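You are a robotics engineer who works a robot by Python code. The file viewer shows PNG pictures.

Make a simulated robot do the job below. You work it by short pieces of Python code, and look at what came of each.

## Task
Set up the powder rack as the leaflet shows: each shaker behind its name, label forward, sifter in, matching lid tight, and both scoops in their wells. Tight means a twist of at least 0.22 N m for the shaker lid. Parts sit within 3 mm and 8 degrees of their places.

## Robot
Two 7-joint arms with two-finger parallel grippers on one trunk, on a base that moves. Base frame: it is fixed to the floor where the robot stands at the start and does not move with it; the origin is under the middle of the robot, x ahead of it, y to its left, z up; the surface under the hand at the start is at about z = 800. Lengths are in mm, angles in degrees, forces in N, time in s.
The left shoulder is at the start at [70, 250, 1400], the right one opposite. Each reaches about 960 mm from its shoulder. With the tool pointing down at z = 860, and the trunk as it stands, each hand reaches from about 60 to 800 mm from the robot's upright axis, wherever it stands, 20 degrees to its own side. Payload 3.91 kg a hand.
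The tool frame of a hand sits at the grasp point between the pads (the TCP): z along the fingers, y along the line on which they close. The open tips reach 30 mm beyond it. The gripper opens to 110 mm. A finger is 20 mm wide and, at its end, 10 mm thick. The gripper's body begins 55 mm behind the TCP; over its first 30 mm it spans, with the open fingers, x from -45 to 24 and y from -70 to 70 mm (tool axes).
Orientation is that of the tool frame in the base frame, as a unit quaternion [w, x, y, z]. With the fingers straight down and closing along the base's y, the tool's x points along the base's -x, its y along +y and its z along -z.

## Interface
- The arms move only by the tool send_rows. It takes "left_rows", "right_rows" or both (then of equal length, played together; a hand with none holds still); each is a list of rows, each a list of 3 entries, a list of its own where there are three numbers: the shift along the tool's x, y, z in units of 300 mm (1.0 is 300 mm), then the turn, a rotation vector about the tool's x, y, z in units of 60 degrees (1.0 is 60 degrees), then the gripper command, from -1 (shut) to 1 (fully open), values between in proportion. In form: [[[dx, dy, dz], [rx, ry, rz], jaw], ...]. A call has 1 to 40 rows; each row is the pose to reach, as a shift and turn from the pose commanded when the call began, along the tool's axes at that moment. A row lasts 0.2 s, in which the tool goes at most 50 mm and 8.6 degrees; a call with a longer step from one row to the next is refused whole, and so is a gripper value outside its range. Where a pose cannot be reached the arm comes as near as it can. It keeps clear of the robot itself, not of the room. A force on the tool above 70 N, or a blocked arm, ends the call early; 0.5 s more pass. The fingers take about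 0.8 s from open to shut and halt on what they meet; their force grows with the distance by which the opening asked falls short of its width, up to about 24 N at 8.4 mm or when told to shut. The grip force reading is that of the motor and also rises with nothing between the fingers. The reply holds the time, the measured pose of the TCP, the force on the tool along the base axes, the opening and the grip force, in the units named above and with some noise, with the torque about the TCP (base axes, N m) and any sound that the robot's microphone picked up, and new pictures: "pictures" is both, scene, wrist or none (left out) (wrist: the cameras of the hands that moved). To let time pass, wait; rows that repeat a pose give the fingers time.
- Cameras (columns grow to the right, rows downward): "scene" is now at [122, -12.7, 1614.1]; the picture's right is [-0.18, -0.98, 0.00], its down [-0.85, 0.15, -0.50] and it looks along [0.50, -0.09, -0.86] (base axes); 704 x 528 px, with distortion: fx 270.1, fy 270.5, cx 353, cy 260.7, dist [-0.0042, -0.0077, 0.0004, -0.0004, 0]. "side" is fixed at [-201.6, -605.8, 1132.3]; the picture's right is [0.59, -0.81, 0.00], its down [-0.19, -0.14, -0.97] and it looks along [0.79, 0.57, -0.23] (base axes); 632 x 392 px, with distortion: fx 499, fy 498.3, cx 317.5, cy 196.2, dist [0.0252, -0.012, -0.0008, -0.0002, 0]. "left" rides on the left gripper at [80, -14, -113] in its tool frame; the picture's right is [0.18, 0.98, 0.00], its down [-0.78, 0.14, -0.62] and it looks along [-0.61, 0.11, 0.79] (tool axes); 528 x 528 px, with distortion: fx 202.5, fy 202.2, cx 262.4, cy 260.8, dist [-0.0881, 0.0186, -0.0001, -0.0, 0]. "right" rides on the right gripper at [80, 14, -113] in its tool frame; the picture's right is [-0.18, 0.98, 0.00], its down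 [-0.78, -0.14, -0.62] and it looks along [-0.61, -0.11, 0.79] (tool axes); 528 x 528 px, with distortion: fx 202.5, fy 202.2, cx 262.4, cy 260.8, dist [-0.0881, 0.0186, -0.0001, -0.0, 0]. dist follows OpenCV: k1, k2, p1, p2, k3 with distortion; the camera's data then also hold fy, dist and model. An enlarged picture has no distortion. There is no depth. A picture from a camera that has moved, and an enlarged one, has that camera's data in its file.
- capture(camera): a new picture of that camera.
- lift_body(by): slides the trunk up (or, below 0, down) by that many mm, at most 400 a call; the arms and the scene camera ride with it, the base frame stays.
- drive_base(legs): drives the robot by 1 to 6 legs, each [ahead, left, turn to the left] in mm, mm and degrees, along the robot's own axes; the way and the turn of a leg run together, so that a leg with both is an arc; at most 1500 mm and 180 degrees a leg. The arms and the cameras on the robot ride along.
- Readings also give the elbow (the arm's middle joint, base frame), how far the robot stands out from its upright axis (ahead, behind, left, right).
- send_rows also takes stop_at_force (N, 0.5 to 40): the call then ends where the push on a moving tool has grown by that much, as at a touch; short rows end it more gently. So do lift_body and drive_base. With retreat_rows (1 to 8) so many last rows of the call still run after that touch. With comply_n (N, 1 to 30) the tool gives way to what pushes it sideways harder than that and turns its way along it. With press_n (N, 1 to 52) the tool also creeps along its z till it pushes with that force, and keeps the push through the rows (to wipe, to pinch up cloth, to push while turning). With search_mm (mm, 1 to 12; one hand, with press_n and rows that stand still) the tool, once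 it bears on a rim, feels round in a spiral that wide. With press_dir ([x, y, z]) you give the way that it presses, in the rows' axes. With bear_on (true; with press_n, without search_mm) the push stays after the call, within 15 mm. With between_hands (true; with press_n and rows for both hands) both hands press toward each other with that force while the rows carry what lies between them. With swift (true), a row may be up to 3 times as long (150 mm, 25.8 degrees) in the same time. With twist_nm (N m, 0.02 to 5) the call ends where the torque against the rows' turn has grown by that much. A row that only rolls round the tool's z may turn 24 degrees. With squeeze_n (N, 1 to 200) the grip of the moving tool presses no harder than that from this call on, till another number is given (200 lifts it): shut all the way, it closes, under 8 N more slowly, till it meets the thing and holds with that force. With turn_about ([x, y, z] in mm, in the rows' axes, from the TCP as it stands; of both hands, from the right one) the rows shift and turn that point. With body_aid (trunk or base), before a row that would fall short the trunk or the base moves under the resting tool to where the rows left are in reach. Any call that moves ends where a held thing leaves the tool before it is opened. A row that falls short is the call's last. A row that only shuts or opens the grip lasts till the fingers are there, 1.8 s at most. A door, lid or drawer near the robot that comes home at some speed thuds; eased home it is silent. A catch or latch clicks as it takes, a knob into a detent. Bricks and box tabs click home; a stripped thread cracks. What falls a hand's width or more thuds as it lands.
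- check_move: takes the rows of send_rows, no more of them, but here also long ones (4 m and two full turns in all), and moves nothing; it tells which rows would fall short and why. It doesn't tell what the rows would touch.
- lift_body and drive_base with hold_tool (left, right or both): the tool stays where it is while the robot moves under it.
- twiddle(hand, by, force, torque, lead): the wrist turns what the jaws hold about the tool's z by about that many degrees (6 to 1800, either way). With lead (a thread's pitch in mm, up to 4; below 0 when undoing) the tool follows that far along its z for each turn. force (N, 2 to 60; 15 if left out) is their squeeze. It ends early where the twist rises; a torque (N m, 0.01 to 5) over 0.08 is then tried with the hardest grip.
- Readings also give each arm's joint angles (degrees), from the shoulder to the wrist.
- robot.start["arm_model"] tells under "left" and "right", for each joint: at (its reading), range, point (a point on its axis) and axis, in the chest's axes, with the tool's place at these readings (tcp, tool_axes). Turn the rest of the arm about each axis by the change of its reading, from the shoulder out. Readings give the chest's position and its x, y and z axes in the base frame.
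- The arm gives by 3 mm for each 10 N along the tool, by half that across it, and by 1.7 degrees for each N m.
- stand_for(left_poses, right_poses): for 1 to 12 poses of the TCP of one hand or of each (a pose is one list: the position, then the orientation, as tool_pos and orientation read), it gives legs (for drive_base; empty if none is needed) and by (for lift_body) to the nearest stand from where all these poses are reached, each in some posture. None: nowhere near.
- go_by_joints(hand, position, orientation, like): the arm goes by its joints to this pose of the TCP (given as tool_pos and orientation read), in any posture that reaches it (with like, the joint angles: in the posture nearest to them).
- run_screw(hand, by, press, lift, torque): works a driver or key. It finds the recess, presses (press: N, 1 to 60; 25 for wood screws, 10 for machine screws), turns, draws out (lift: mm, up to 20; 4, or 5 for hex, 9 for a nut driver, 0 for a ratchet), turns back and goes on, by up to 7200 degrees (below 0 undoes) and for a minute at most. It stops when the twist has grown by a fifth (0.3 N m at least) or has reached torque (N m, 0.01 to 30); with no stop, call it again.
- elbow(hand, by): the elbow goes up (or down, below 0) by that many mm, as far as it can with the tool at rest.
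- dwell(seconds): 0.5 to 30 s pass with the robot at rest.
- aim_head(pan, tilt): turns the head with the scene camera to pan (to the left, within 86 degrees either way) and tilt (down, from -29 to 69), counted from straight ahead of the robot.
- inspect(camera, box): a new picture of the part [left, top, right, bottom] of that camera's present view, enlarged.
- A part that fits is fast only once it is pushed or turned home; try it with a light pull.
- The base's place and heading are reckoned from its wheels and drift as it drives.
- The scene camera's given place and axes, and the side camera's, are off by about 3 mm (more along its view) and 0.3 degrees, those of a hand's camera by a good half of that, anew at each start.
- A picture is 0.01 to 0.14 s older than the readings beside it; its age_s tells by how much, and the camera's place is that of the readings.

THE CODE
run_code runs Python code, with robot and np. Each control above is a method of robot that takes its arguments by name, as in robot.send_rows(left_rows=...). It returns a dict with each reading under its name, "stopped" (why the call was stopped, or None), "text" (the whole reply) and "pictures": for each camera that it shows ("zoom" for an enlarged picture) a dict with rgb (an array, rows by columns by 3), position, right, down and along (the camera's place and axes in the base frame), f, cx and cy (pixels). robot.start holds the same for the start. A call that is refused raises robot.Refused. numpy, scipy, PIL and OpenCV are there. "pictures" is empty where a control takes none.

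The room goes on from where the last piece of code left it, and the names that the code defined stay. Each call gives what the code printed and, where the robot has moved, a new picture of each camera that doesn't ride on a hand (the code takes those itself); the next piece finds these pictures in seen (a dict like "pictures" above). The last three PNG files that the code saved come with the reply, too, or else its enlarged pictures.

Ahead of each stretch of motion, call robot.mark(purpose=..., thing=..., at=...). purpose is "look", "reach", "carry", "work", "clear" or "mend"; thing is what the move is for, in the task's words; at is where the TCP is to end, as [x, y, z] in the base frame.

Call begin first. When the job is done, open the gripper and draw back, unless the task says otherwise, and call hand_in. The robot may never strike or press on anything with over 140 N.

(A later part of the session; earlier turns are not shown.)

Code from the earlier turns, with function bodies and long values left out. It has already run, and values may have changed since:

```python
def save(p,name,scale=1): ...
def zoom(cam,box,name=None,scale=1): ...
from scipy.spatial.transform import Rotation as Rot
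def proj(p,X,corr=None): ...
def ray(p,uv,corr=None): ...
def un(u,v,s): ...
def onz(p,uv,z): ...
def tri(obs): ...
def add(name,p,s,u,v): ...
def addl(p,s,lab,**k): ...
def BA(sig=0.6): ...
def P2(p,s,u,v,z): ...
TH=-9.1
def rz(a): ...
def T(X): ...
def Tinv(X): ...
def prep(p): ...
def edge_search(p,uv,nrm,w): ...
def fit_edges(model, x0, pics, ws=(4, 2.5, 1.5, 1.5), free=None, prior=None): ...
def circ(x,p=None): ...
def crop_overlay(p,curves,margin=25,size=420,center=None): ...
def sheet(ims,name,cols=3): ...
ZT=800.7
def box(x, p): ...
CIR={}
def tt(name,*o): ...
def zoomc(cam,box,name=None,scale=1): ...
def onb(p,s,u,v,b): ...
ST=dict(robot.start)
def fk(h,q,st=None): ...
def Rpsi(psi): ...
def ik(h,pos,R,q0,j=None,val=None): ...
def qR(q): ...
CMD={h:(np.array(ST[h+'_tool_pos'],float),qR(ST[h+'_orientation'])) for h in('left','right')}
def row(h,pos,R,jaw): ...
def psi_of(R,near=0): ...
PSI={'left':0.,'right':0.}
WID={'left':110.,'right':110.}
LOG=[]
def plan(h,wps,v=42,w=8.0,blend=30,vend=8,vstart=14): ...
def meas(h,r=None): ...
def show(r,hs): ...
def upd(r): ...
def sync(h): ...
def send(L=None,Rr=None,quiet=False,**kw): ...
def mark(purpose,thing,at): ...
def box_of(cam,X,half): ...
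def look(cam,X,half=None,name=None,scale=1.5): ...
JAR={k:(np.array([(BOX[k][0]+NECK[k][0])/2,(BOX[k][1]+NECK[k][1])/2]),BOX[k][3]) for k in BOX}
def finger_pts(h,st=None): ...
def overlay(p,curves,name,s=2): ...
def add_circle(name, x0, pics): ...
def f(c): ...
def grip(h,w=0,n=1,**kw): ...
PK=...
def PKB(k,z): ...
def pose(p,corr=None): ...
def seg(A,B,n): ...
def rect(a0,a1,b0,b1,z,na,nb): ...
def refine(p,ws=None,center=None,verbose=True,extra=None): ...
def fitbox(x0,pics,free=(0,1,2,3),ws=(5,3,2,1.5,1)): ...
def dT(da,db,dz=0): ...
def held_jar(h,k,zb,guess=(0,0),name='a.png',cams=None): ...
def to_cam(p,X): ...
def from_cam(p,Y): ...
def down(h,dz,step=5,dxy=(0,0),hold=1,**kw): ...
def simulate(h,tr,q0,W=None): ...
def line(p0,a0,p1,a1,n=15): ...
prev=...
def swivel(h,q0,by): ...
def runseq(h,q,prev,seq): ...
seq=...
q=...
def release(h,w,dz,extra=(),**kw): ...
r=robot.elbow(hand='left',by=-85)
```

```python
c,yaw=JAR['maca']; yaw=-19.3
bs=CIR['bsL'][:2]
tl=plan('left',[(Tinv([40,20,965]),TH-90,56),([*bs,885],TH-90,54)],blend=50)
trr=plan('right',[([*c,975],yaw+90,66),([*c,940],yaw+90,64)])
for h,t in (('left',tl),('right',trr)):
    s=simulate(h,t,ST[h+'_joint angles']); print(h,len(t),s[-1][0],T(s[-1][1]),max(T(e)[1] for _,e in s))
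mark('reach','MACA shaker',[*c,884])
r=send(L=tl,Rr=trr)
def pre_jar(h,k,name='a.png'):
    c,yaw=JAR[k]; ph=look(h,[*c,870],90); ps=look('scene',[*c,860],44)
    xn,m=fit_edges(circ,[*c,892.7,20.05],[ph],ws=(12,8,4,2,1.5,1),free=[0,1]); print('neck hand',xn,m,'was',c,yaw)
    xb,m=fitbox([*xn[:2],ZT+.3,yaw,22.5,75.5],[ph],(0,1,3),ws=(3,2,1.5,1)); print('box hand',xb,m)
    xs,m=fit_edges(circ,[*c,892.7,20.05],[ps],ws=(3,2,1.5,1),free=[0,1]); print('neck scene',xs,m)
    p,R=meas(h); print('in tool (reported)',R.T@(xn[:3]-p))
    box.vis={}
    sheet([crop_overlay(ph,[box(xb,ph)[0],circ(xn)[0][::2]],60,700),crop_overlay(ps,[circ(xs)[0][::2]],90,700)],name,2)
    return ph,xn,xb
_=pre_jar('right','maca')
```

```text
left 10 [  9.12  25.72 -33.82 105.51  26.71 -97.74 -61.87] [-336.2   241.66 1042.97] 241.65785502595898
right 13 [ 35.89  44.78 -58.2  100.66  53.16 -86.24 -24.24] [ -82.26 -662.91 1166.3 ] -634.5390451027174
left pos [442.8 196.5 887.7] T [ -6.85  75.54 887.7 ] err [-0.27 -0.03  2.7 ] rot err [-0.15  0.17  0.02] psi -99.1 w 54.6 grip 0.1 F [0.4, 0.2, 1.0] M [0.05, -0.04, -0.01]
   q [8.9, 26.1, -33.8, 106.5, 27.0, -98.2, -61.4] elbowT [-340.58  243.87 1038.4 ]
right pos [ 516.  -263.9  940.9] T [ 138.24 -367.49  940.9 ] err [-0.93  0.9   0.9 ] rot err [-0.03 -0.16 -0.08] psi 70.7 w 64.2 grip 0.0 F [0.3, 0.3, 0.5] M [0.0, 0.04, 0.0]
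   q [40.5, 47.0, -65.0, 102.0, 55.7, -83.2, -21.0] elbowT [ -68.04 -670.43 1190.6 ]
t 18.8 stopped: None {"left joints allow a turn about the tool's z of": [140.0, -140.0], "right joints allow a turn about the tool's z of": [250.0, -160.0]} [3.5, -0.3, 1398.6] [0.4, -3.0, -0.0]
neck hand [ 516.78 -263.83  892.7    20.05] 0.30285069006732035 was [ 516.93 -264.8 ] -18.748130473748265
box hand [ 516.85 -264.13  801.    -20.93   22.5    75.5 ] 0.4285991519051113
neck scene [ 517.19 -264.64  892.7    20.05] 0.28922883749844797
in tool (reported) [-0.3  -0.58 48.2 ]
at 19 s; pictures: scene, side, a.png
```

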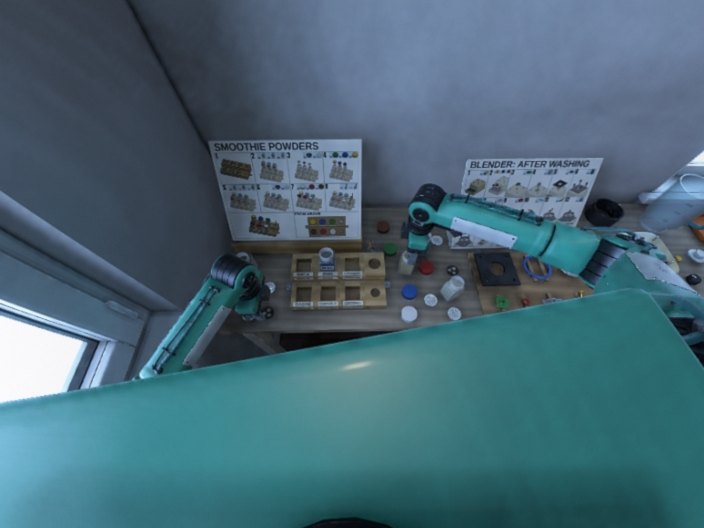

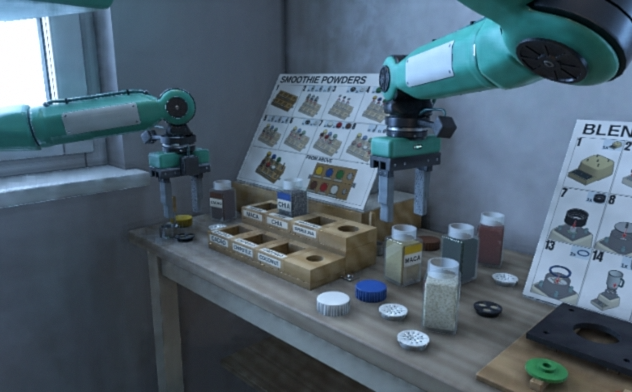

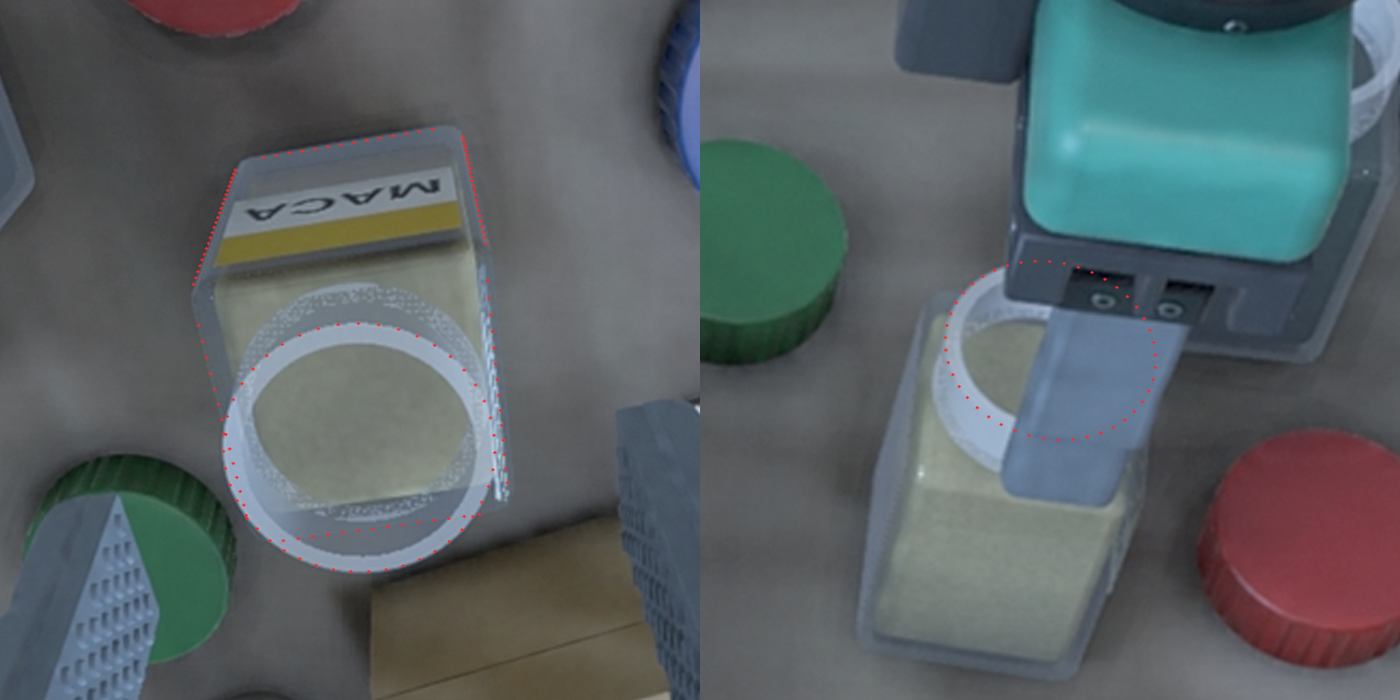

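```python
def side(h,t): return {('L' if h=='left' else 'Rr'):t}
def take_jar(h,G,psi,w=62):
    r=send(**side(h,plan(h,[(G,psi,w)],v=28)),quiet=True)
    assert not r['stopped'], r['stopped']
    r=grip(h); assert 42<r[h+'_width']<47.5
    ph=look(h,np.array(G)-[0,0,15],110)
    p,R=meas(h)
    xn,m=fit_edges(circ,[p[0],p[1],892.7,20.05],[ph],ws=(14,8,4,2,1.5,1),free=[0,1]); xn,m=fit_edges(circ,xn,[ph],ws=(2,1.5,1),free=[0,1,2])
    off=R.T@(xn[:3]-p); print('neck in tool',off,m)
    HELD[h]=(to_cam(ph,xn[:3]),off,ph,xn)
    return off
HELD={}
G=np.array([517.3,-264.8,884.])
off=take_jar('right',G,69.6)
tgt=PKB('maca',963)-Rpsi(TH)@np.array([off[0],0,0])
tr=plan('right',[([G[0],G[1],985],69.6,0),(Tinv([128,-200,1040]),35,0),([*tgt[:2],1040],TH,0),(tgt,TH,0)],blend=[35,60,22])
s=simulate('right',tr,ST['right_joint angles']); print(len(tr),np.array([q[5] for q,e in s]).min())
for p,a,w in tr: print(T(p).round(0),round(a),end=' | ')
```

```text
right pos [ 517.  -263.8  884.1] T [ 139.21 -367.23  884.1 ] err [-0.3  1.   0.1] rot err [-0.09 -0.07 -0.06] psi 69.6 w 45.4 grip 23.7 F [1.1, 0.7, -0.2] M [0.03, -0.02, 0.0]
   q [38.0, 44.5, -67.3, 95.5, 52.9, -77.3, -21.8] elbowT [ -72.46 -658.68 1167.1 ]
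t 20.9 stopped: None {"right joints allow a turn about the tool's z of": [250.0, -160.0]} [3.6, -0.2, 1398.7] [0.4, -3.0, -0.0]
neck in tool [ 0.36  1.15 -8.58] 0.17190366390099882
17 -106.31261298291207
[ 140. -368.  900.] 70 | [ 140. -368.  928.] 70 | [ 140. -366.  967.] 69 | [ 138. -338.  995.] 63 | [ 135. -301. 1007.] 56 | [ 132. -263. 1019.] 48 | [ 130. -226. 1030.] 40 | [ 129. -193. 1036.] 32 | [ 128. -162. 1039.] 25 | [ 127. -133. 1040.] 17 | [ 127. -104. 1040.] 9 | [ 126.  -76. 1040.] 1 | [ 126.  -49. 1038.] -6 | [ 126.  -37. 1013.] -9 | [126. -37. 989.] -9 | [126. -37. 972.] -9 | [126. -37. 963.] -9 |
at 21 s; pictures: scene, side, 079_zoom.png
```

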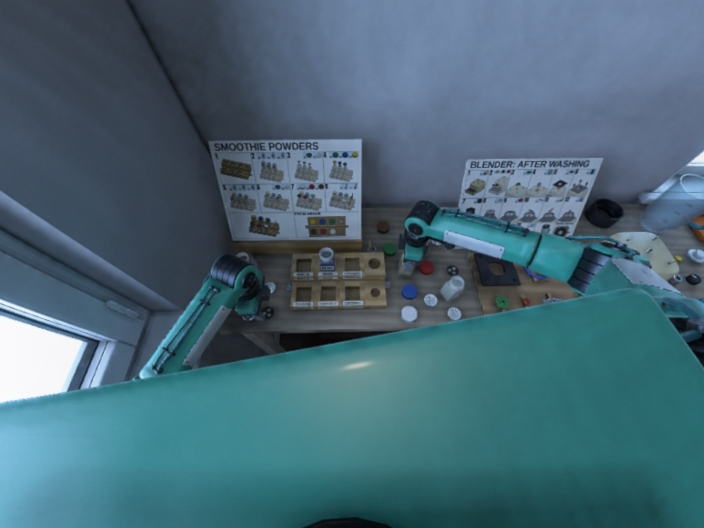

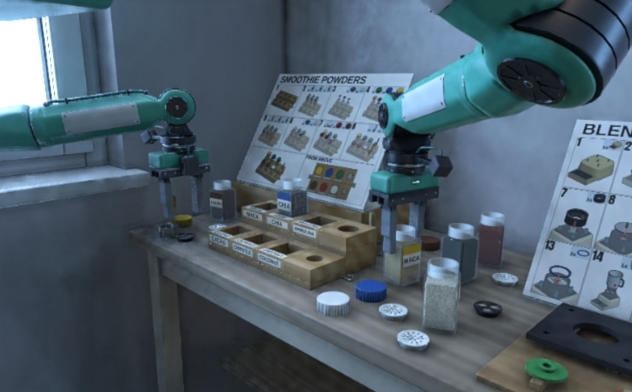

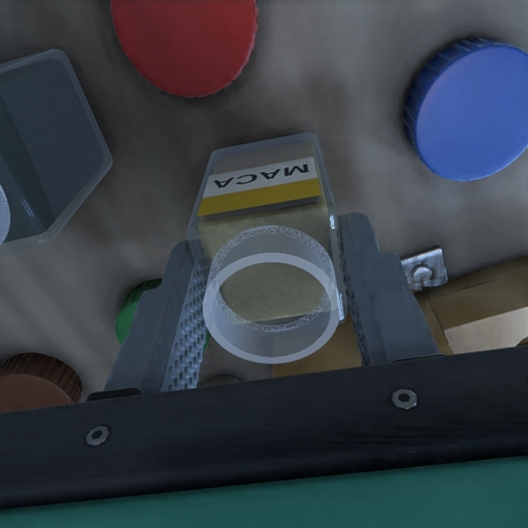

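```python
def chk(h,t):
    r=robot.check_move(**{h+'_rows':[row(h,p,Rpsi(s),np.clip(wd/55-1,-1,1)) for p,s,wd in t[:40]]}); print('check',h,r['text']); return 'every row is in reach' in r['text']
assert chk('right',tr)
mark('carry','MACA shaker',PKB('maca',930))
r=send(Rr=tr)
def held_jar(h,k,name='a.png'):
    p,R=meas(h); c=p+[0,0,-60]
    ph=refine(look(h,c,110)); ps=refine(look('scene',c,44)); pd=refine(look('side',c+[0,0,15],40))
    n0=from_cam(ph,HELD[h][0]); print('neck by earlier grip',T(n0)-[*PK[k],0])
    xn,m=fit_edges(circ,[*n0,20.05],[ph],ws=(3,2,1.5,1),free=[0,1,2]); print('neck (hand cam)',T(xn[:3])-[*PK[k],0],m)
    x0=[xn[0],xn[1],xn[2]-92,TH,22.5,76]; out=[]
    for pp,fr in ((ph,(0,1,3)),(ps,(0,1))):
        x,m=fitbox(x0,[pp],fr,ws=(2,1.5,1)); print('  body',pp['cam'],T(x[:3])-[*PK[k],0],round(x[3]-TH,2),m); out.append(x)
    box.vis={}
    sheet([crop_overlay(p,[box(x0,p)[0],circ(xn)[0][::2]],25,600) for p in (ph,ps,pd)],name)
    return ph,xn,out
_=held_jar('right','maca')
```

```text
check right every row is in reach
right pos [554.3  65.5 964.8] T [123.96 -36.18 964.8 ] err [-1.78  1.52  1.8 ] rot err [ 0.33 -0.14  0.15] psi -9.1 w 45.4 grip 23.7 F [0.2, -0.9, -0.4] M [0.0, 0.01, 0.01]
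   q [45.5, 3.1, -64.3, 78.1, 41.6, -96.8, 70.2] elbowT [ -14.07 -381.46 1124.5 ]
t 25.3 stopped: None {"right joints allow a turn about the tool's z of": [120.0, -250.0]} [3.5, 2.2, 1399.9] [0.4, -3.0, -0.0]
refine right [ 1.09 -0.19 -0.98 -0.14  0.27  0.12] n 80 inl 80 med 0.3
refine scene [-0.1  -0.18  0.75 -0.    0.    0.01] n 164 inl 162 med 0.23
refine side [ 0.27  0.15  0.19 -0.01  0.02 -0.  ] n 93 inl 73 med 0.26
neck by earlier grip [ -1.78   1.17 971.16]
neck (hand cam) [ -1.6    1.13 970.94] 0.2253251945076732
  body right [ -2.45   1.7  878.94] 1.06 0.26960185495656375
  body scene [ -2.28   1.33 878.94] 0.0 0.5195446105968446
at 25 s; pictures: scene, side, a.png
```

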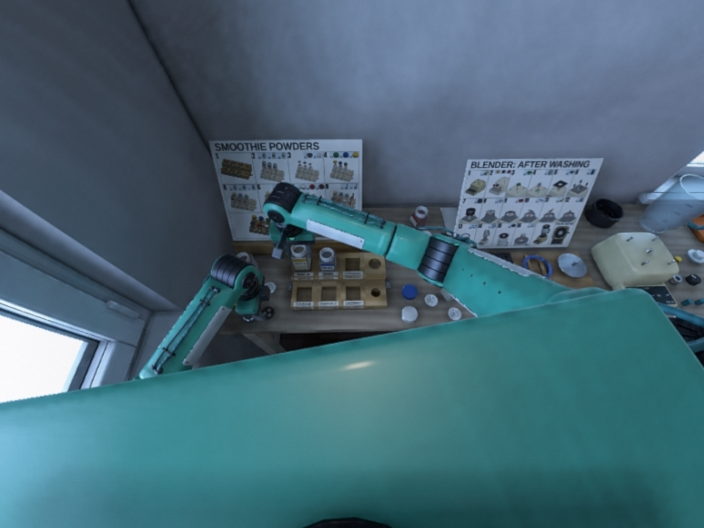

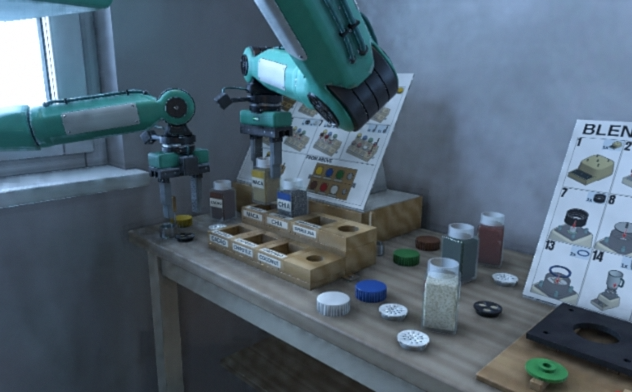

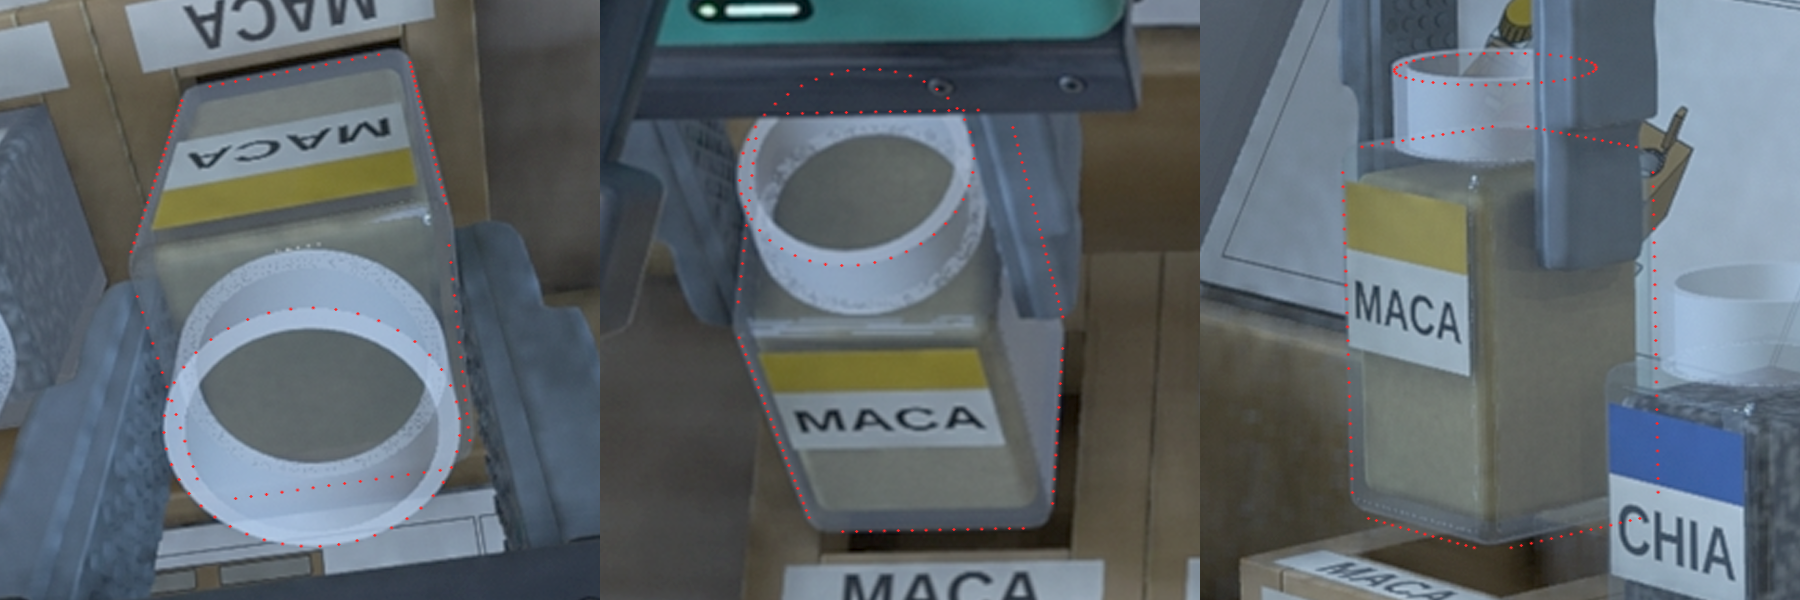

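```python
def insert(h,dxy,dz,dpsi=0,first=(1.5,3.5),step=5,guard=12,hold=1):
    p0=CMD[h][0]; d=dT(*dxy); a=PSI[h]+dpsi; w=WID[h]
    t=[(p0+d+[0,0,-z],a,w) for z in first]
    n=int(np.ceil((dz-first[-1])/step))
    t+=[(p0+d+[0,0,-z],a,w) for z in np.linspace(first[-1],dz,n+1)[1:]]; t+=[t[-1]]*hold
    return send(**side(h,t),stop_at_force=guard)
r=insert('right',(2.0,-1.4),33.2,-0.6)
ph=refine(look('right',PKB('maca',900),110,'a.png')); print(T(from_cam(ph,HELD['right'][0]))-[*PK['maca'],0])
```

```text
right pos [556.2  64.  932.9] T [126.08 -37.36 932.9 ] err [-1.64  1.72  3.1 ] rot err [ 0.11 -0.01  0.06] psi -9.7 w 45.4 grip 23.8 F [2.3, 3.4, -1.0] M [0.08, -0.06, 0.08]
   q [44.5, 2.8, -65.9, 74.4, 40.8, -92.8, 69.7] elbowT [ -18.5  -382.87 1121.4 ]
t 27.3 stopped: None {"right joints allow a turn about the tool's z of": [120.0, -250.0]} [3.6, 2.5, 1399.4] [0.4, -3.0, -0.0]
refine right [ 1.03 -0.23 -1.97  0.09  0.37  0.  ] n 72 inl 65 med 0.5
[  0.38  -0.54 938.58]
at 27 s; pictures: scene, side, a.png
```

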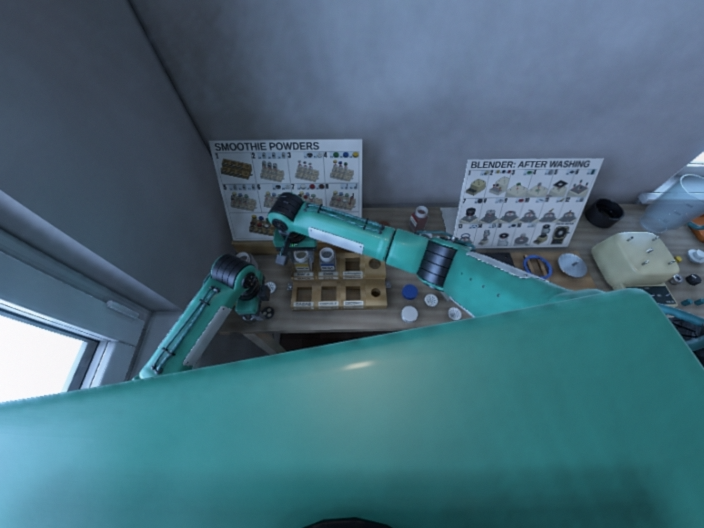

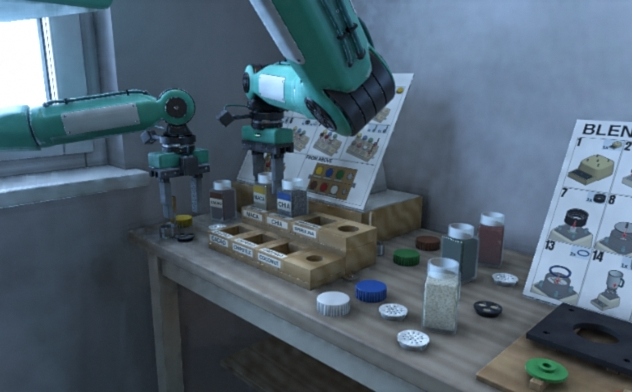

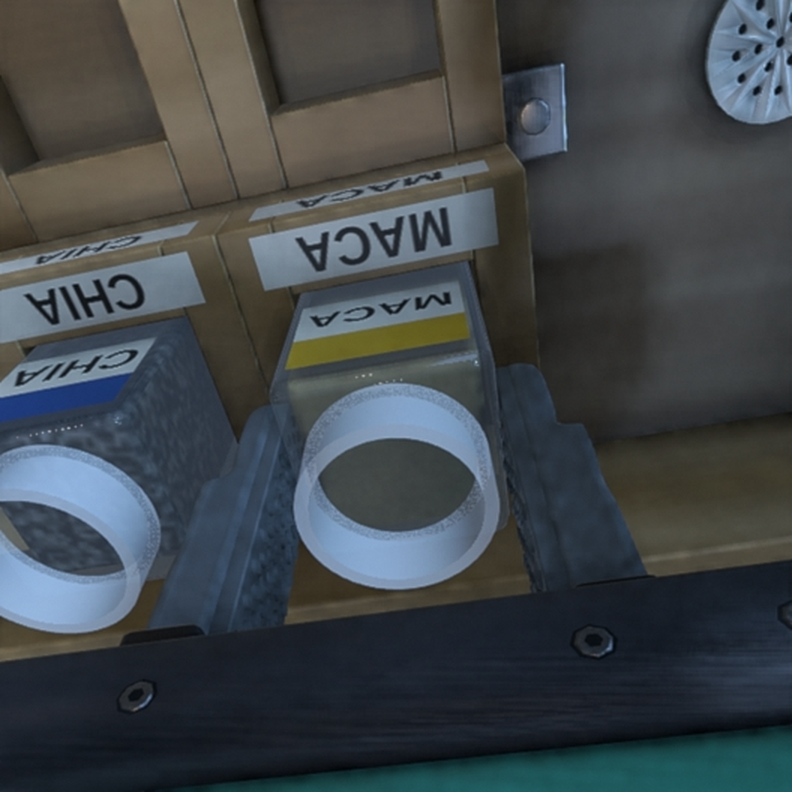

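```python
c,yaw=JAR['spir']
mark('reach','SPIRULINA shaker',[*c,884])
tr=release('right',58,62,extra=[([*c,985],yaw,64),([*c,940],yaw,64)],blend=[16,40])
for p,a,w in tr: print(T(p).round(0),round(a),round(w),end=' | ')
assert chk('right',tr)
r=send(Rr=tr)
_=pre_jar('right','spir')
```

```text
[128. -39. 930.] -10 58 | [128. -39. 930.] -10 58 | [128. -39. 946.] -10 58 | [128. -39. 973.] -10 58 | [134. -65. 991.] -10 58 | [ 142. -105.  991.] -11 59 | [ 151. -144.  990.] -12 60 | [ 160. -184.  989.] -13 60 | [ 169. -224.  989.] -14 61 | [ 177. -264.  988.] -14 61 | [ 186. -303.  987.] -15 62 | [ 195. -343.  987.] -16 63 | [ 203. -380.  986.] -17 63 | [ 210. -410.  982.] -17 64 | [ 213. -426.  965.] -18 64 | [ 214. -430.  949.] -18 64 | [ 214. -430.  940.] -18 64 | check right every row is in reach
right pos [ 579.7 -336.7  940.3] T [ 212.65 -429.3   940.3 ] err [-1.3   0.61  0.3 ] rot err [ 0.21 -0.15 -0.21] psi -17.8 w 64.0 grip 0.0 F [0.2, 0.6, 0.1] M [-0.03, 0.03, 0.01]
   q [36.0, 44.4, -49.6, 89.0, 54.6, -86.3, 50.2] elbowT [ -81.74 -658.24 1165.5 ]
t 32.2 stopped: None {"right joints allow a turn about the tool's z of": [180.0, -230.0]} [5.1, -1.4, 1398.8] [0.4, -3.0, -0.0]
neck hand [ 582.23 -335.53  892.7    20.05] 0.17901285398466943 was [ 581.   -337.31] -17.848419145104668
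box hand [ 581.91 -334.79  801.    -16.64   22.5    75.5 ] 0.3208660883754041
neck scene [ 581.19 -336.97  892.7    20.05] 0.14889415105598688
in tool (reported) [-1.98  1.7  47.61]
at 32 s; pictures: scene, side, a.png
```

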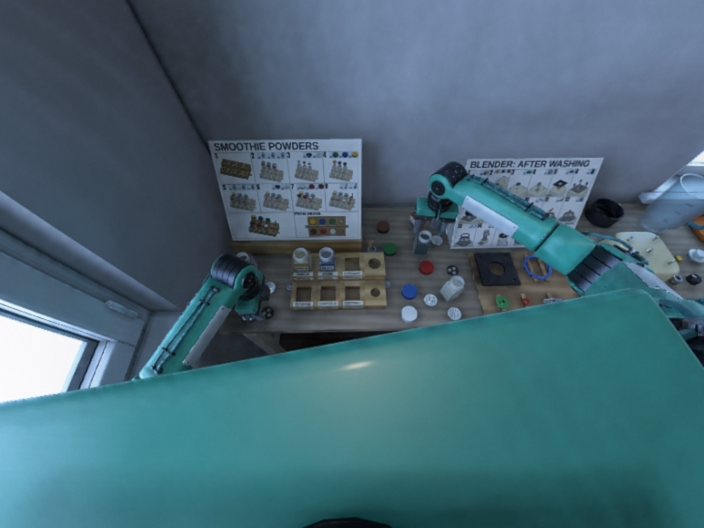

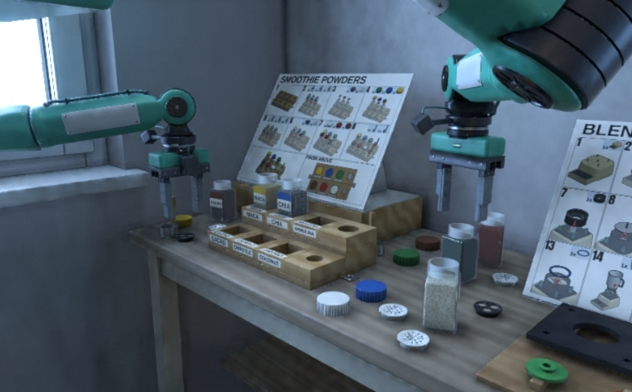

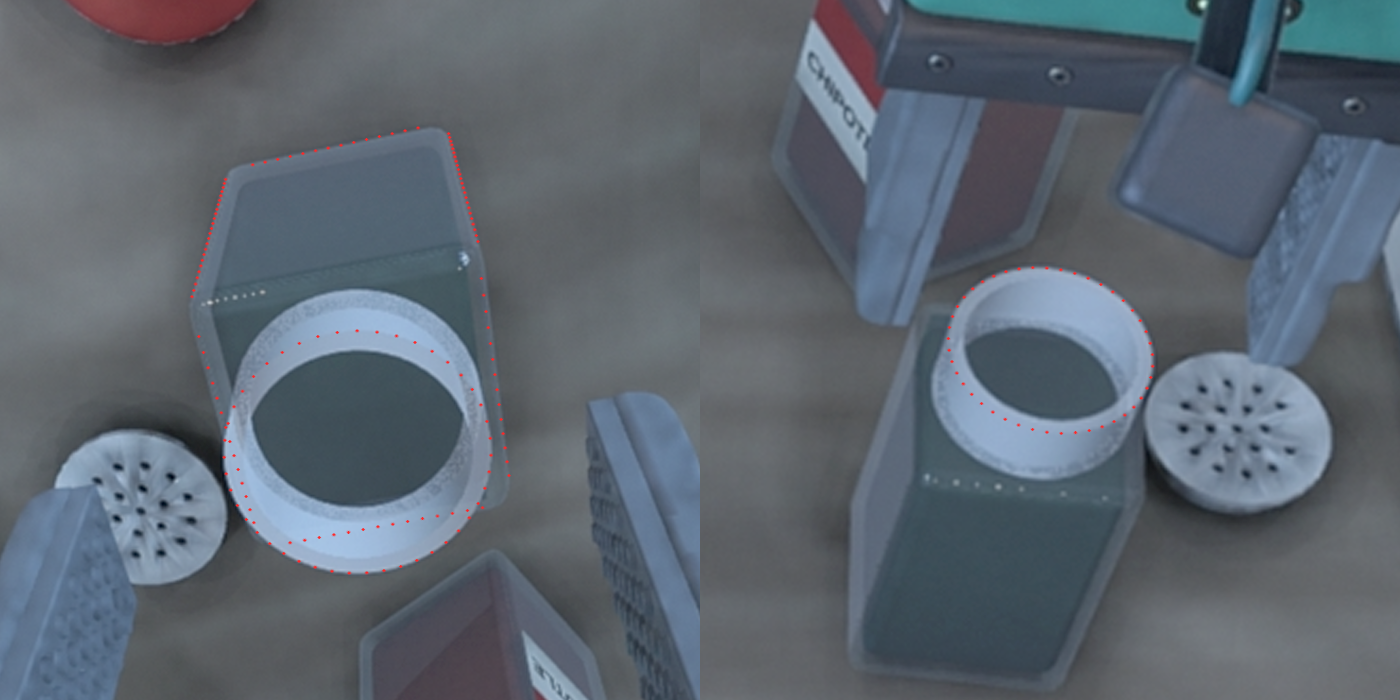

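```python
G=np.r_[CMD['right'][0][:2]+(rz(-17.8)@[1.6,0.4,0])[:2],884.]
off=take_jar('right',G,-17.0)
a1=TH+180
tgt=PKB('spir',963)-Rpsi(a1)@np.array([off[0],0,0])+dT(1.0,-0.8)
tr=plan('right',[([G[0],G[1],992],-12,0),([*tgt[:2],992],a1,0),(tgt,a1,0)],blend=[25,15])
s=simulate('right',tr,ST['right_joint angles']); print(len(tr),s[-1][0],T(s[-1][1]))
assert chk('right',tr)
mark('carry','SPIRULINA shaker',PKB('spir',930))
r=send(Rr=tr)
_=held_jar('right','spir')
```

```text
right pos [ 582.2 -336.1  884.8] T [ 215.03 -428.31  884.8 ] err [-0.44  1.32  0.8 ] rot err [ 0.34 -0.05  0.2 ] psi -17.0 w 45.5 grip 23.4 F [-0.6, 0.3, 0.1] M [0.06, -0.02, 0.03]
   q [34.1, 41.2, -51.0, 82.0, 52.1, -80.5, 46.3] elbowT [ -82.2  -644.04 1149.2 ]
t 34.5 stopped: None {"right joints allow a turn about the tool's z of": [180.0, -230.0]} [5.1, -1.3, 1398.8] [0.4, -3.0, -0.0]
neck in tool [ 1.17 -0.25 -8.85] 0.1456082544502019
29 [  56.94   27.74  -83.37   95.44   60.14  -83.75 -103.25] [  24.47 -542.95 1203.19]
check right right hand would fall short: row 26, 27, 28, 29 (row 26: joint 6, 7 at its end (1 is at the shoulder); short by 3.0 mm and 57.0 degrees; another posture of the arm reaches the last pose; with body_aid the robot looks for a place from which the rows are in reach)
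Traceback (most recent call last):
  File "code39", line 8, in <module>
    assert chk('right',tr)
           ~~~^^^^^^^^^^^^
AssertionError
at 35 s; pictures: scene, side, 101_zoom.png
```

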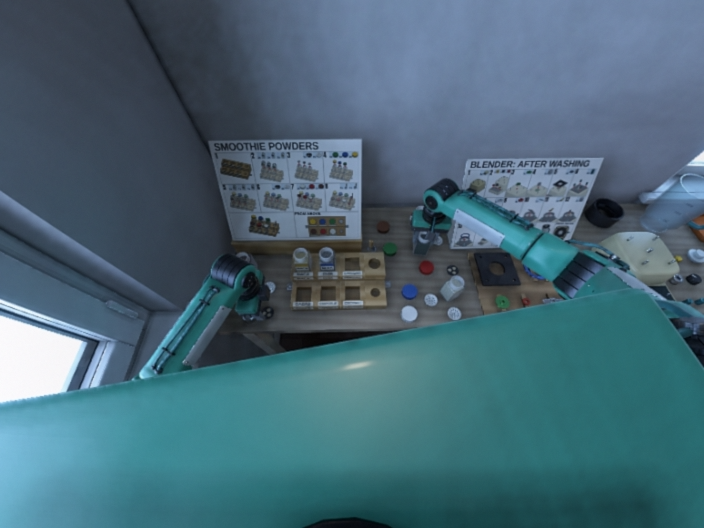

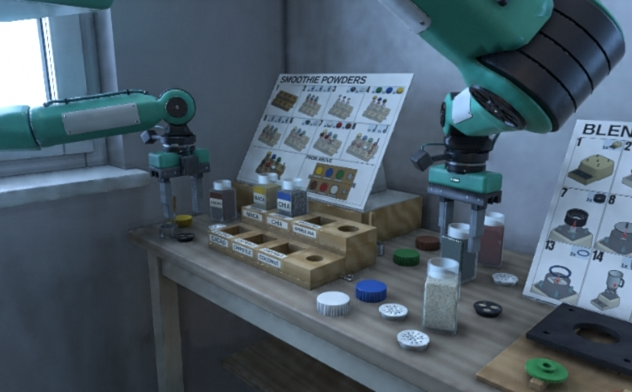

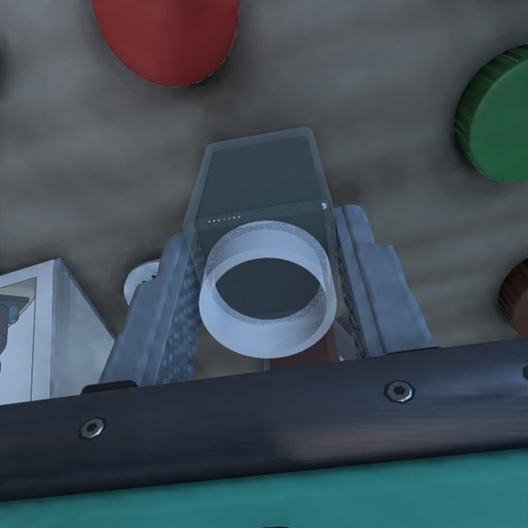

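```python
def rowp(h,pos,psi,wd):
    p0,R0=CMD[h]; rv=np.degrees(Rot.from_matrix(R0.T@Rpsi(psi)).as_rotvec()); want=-(psi-PSI[h]); n=np.linalg.norm(rv)
    if n>1e-6:
        c=[rv*(n+360*k)/n for k in (-1,0,1)]; rv=min(c,key=lambda v:abs(v[2]-want))
    return [list(map(float,R0.T@(np.asarray(pos)-p0)/300)),list(map(float,rv/60)),float(np.clip(wd/55-1,-1,1))]
def chk(h,t):
    r=robot.check_move(**{h+'_rows':[rowp(h,*x) for x in t[:40]]}); print('check',h,r['text']); return 'every row is in reach' in r['text']
def send(L=None,Rr=None,quiet=False,**kw):
    tr={h:t for h,t in (('left',L),('right',Rr)) if t}; n=max(len(t) for t in tr.values())
    tr={h:list(t)+[t[-1]]*(n-len(t)) for h,t in tr.items()}
    for i in range(0,n,40):
        a={h+'_rows':[rowp(h,*x) for x in t[i:i+40]] for h,t in tr.items()}
        r=robot.send_rows(**a,**kw); upd(r)
        for h,t in tr.items():
            p,s,wd=t[i:i+40][-1]; CMD[h]=(np.array(p,float),Rpsi(s)); PSI[h]=s; WID[h]=wd
        if r['stopped']: break
    if not quiet: show(r,tr)
    if r['stopped']:
        for h in tr: sync(h)
    return r
assert chk('right',tr)
mark('carry','SPIRULINA shaker',PKB('spir',930))
r=send(Rr=tr)
_=held_jar('right','spir')
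```

```text
check right every row is in reach
right pos [531.2 -84.2 963.4] T [ 124.83 -187.65  963.4 ] err [-0.22  2.42  0.4 ] rot err [-0.22  0.13 -0.08] psi 170.9 w 45.5 grip 24.1 F [1.5, -1.2, -1.4] M [-0.02, -0.01, 0.01]
   q [57.3, 27.9, -83.8, 96.2, 60.2, -83.9, -102.5] elbowT [  23.72 -544.03 1205.8 ]
t 41.4 stopped: None {"right joints allow a turn about the tool's z of": [320.0, -70.0]} [5.3, -0.6, 1399.1] [0.4, -3.0, -0.0]
refine right [-1.26 -0.67 -1.88  0.16  0.1  -0.1 ] n 119 inl 86 med 0.28
refine scene [ 0.1  -0.12  0.35 -0.01  0.01  0.02] n 171 inl 167 med 0.26
refine side [ 0.05  0.39  0.18 -0.01  0.02  0.03] n 101 inl 61 med 0.47
neck by earlier grip [ -2.93  -0.77 969.92]
neck (hand cam) [ -2.82  -0.77 970.  ] 0.19799355960701548
  body right [ -2.92  -0.76 878.  ] -0.37 0.3286592160151717
  body scene [ -1.57  -0.41 878.  ] 0.0 0.3462188689421706
at 41 s; pictures: scene, side, a.png
```

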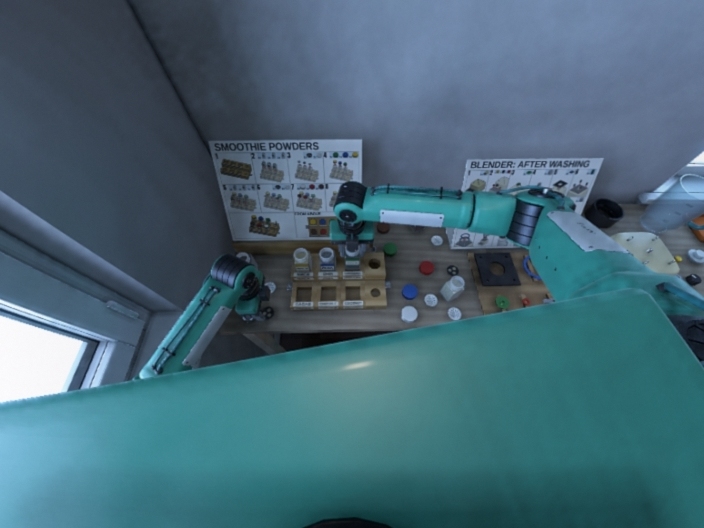

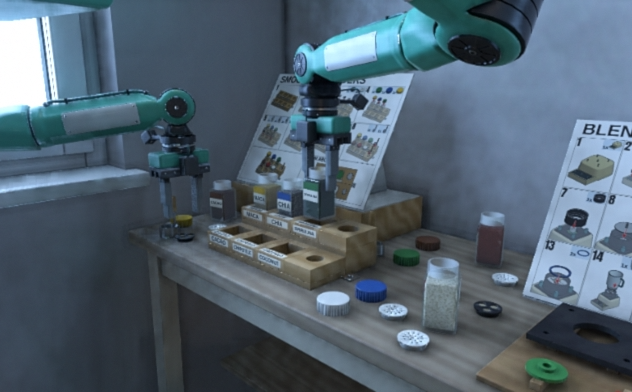

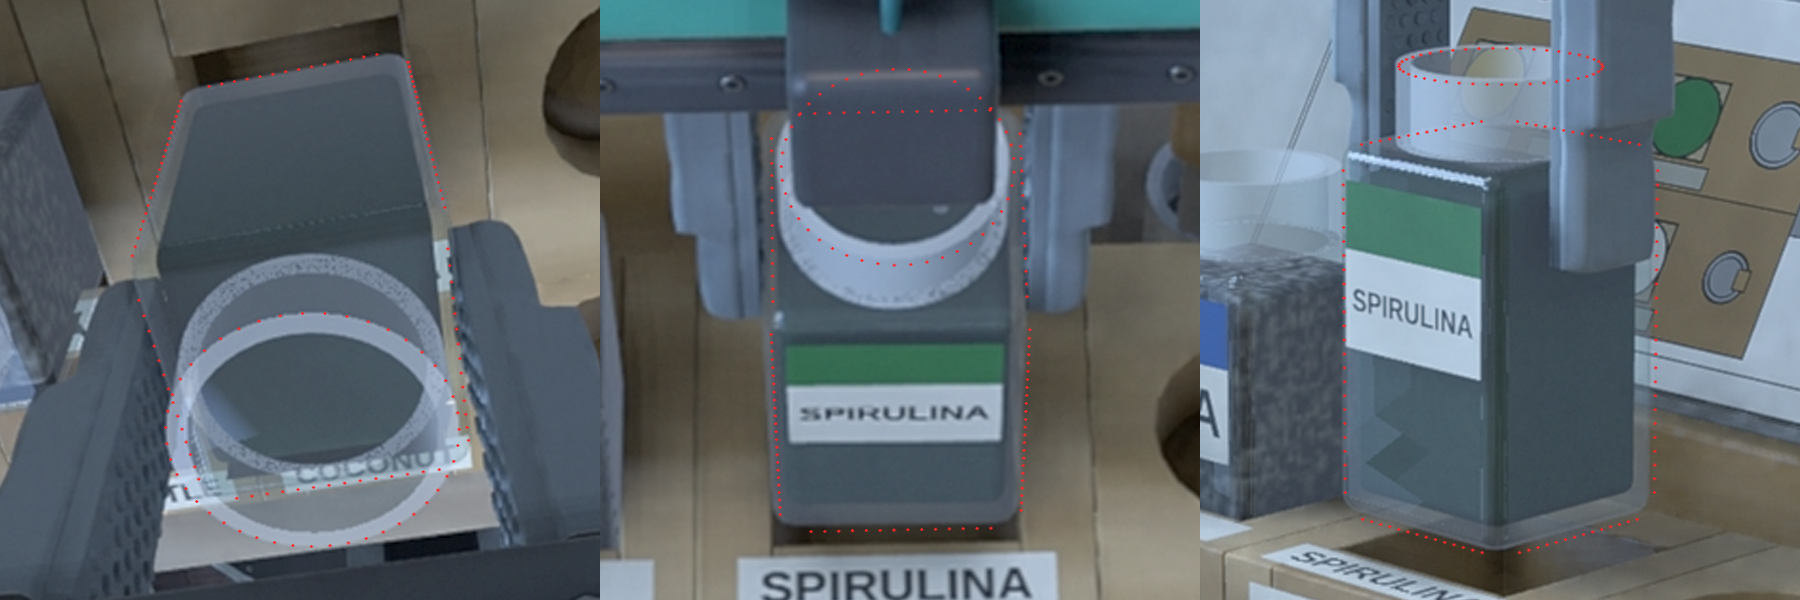

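```python
r=insert('right',(2.3,0.55),32.6,0.2)
ph=refine(look('right',PKB('spir',900),110,'a.png')); print(T(from_cam(ph,HELD['right'][0]))-[*PK['spir'],0])
# meanwhile: the left hand's view of the black sifter, from where it waits
pl=look('left',CIR['bsL'][:3],70,'b.png',2)
x,m=fit_edges(circ,[*CIR['bsL'][:3],20.05],[pl],ws=(12,8,4,2,1.5,1),free=[0,1]); p,R=meas('left'); print(x,m,'in tool',R.T@(x[:3]-p))
```

```text
right pos [532.7 -86.  931.9] T [ 126.6  -189.19  931.9 ] err [-1.08  0.44  1.5 ] rot err [-0.22  0.13 -0.28] psi 171.1 w 45.5 grip 23.9 F [1.2, 0.3, -1.4] M [-0.01, -0.04, 0.01]
   q [55.3, 26.8, -84.8, 92.6, 58.4, -81.1, -103.9] elbowT [  18.99 -535.36 1195.1 ]
t 43.4 stopped: None {"right joints allow a turn about the tool's z of": [320.0, -70.0]} [5.4, -0.5, 1399.1] [0.4, -3.0, -0.0]
refine right [-3.19  0.96  0.59  0.3  -0.6   0.42] n 110 inl 66 med 0.48
[ -3.04  -0.63 939.79]
[444.05 198.98 810.83  20.05] 0.5176207089971221 in tool [ 2.19  0.54 75.86]
at 43 s; pictures: scene, side, a.png, b.png
```

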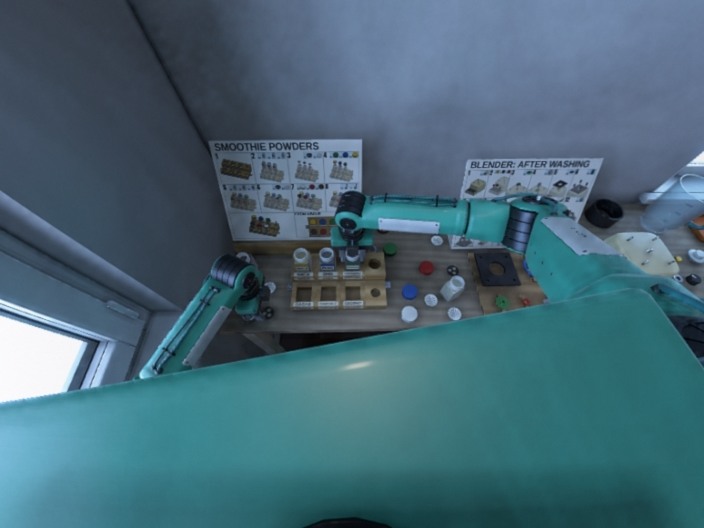

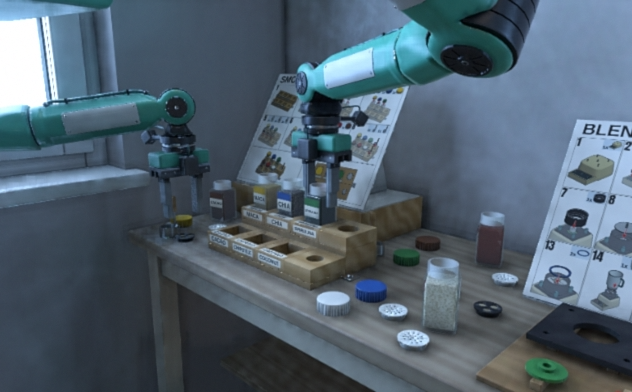

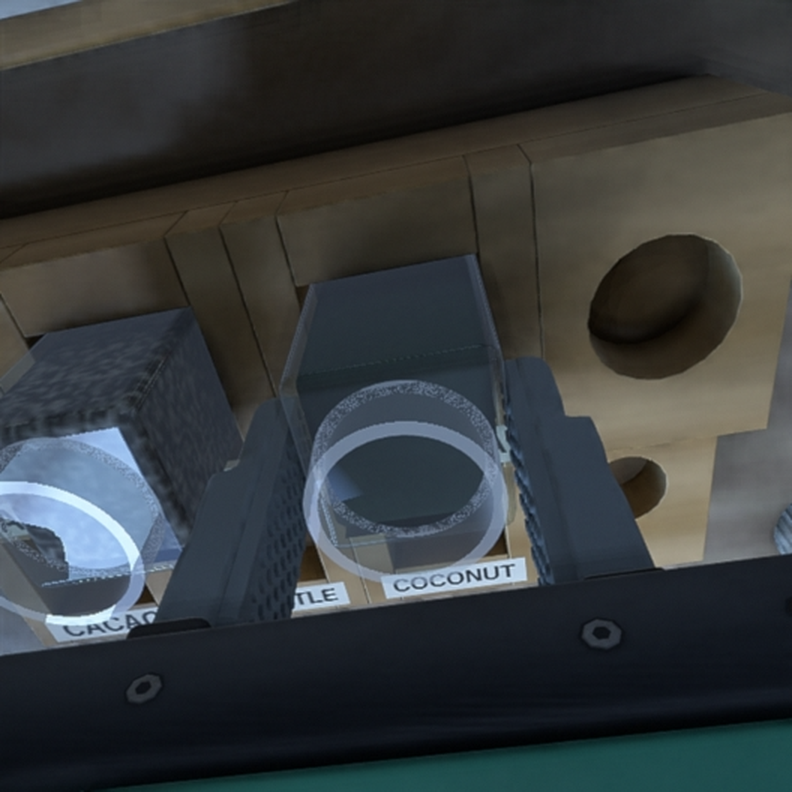

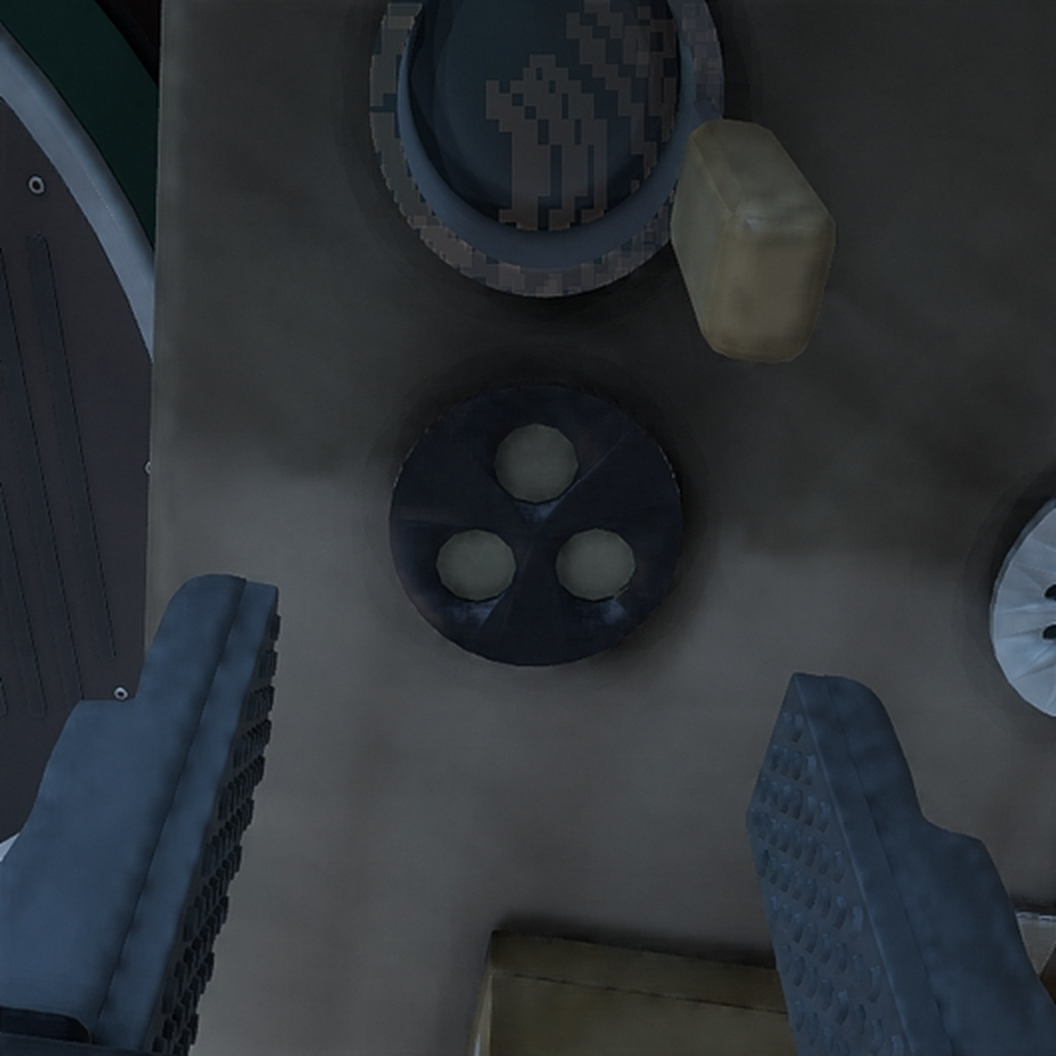

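```python
E1=zoomc('side',[370,300,470,362],'a.png',2.5)
E2=look('side',[443,196,845],33,'b.png',2.5)
E3=look('side',PKB('chia',915),33,'c.png',2.5)
cs=CIR['ws2']
for z,r_ in ((810.7,20.1),(808.7,20.1),(808.7,17),(800.7,17),(800.7,16.5)):
    X=circ([cs[0],cs[1],z,r_])[0]; uv=(proj(E1,X)+.5)*2.5-.5; print(z,r_,uv.min(0),uv.max(0))
overlay(E2,[finger_pts('left'),circ(CIR['bsL'])[0]],'b.png',2.5)
refine(E3)
for k in ('maca','chia','spir'):
    x,m=fit_edges(circ,[*PKB(k,938.7),20.05],[E3],ws=(4,2,1.5,1),free=[1,2]); print(k,T(x[:3]),m)
```

```text
810.7 20.1 [430.67 466.97] [935.04 718.69]
808.7 20.1 [429.75 488.75] [933.73 741.66]
808.7 17 [468.23 507.17] [894.41 721.02]
800.7 17 [464.43 594.32] [889.32 812.16]
800.7 16.5 [470.62 597.36] [883.01 808.79]
refine side [ 0.46  0.49  0.43 -0.02  0.02  0.  ] n 97 inl 86 med 0.31
maca [125.63 -37.6  938.64] 0.23820239167595178
chia [ 125.59 -113.22  938.53] 0.2731454005594144
spir [ 125.64 -189.44  939.67] 0.3178523780990419
at 43 s; pictures: a.png, c.png, b.png
```

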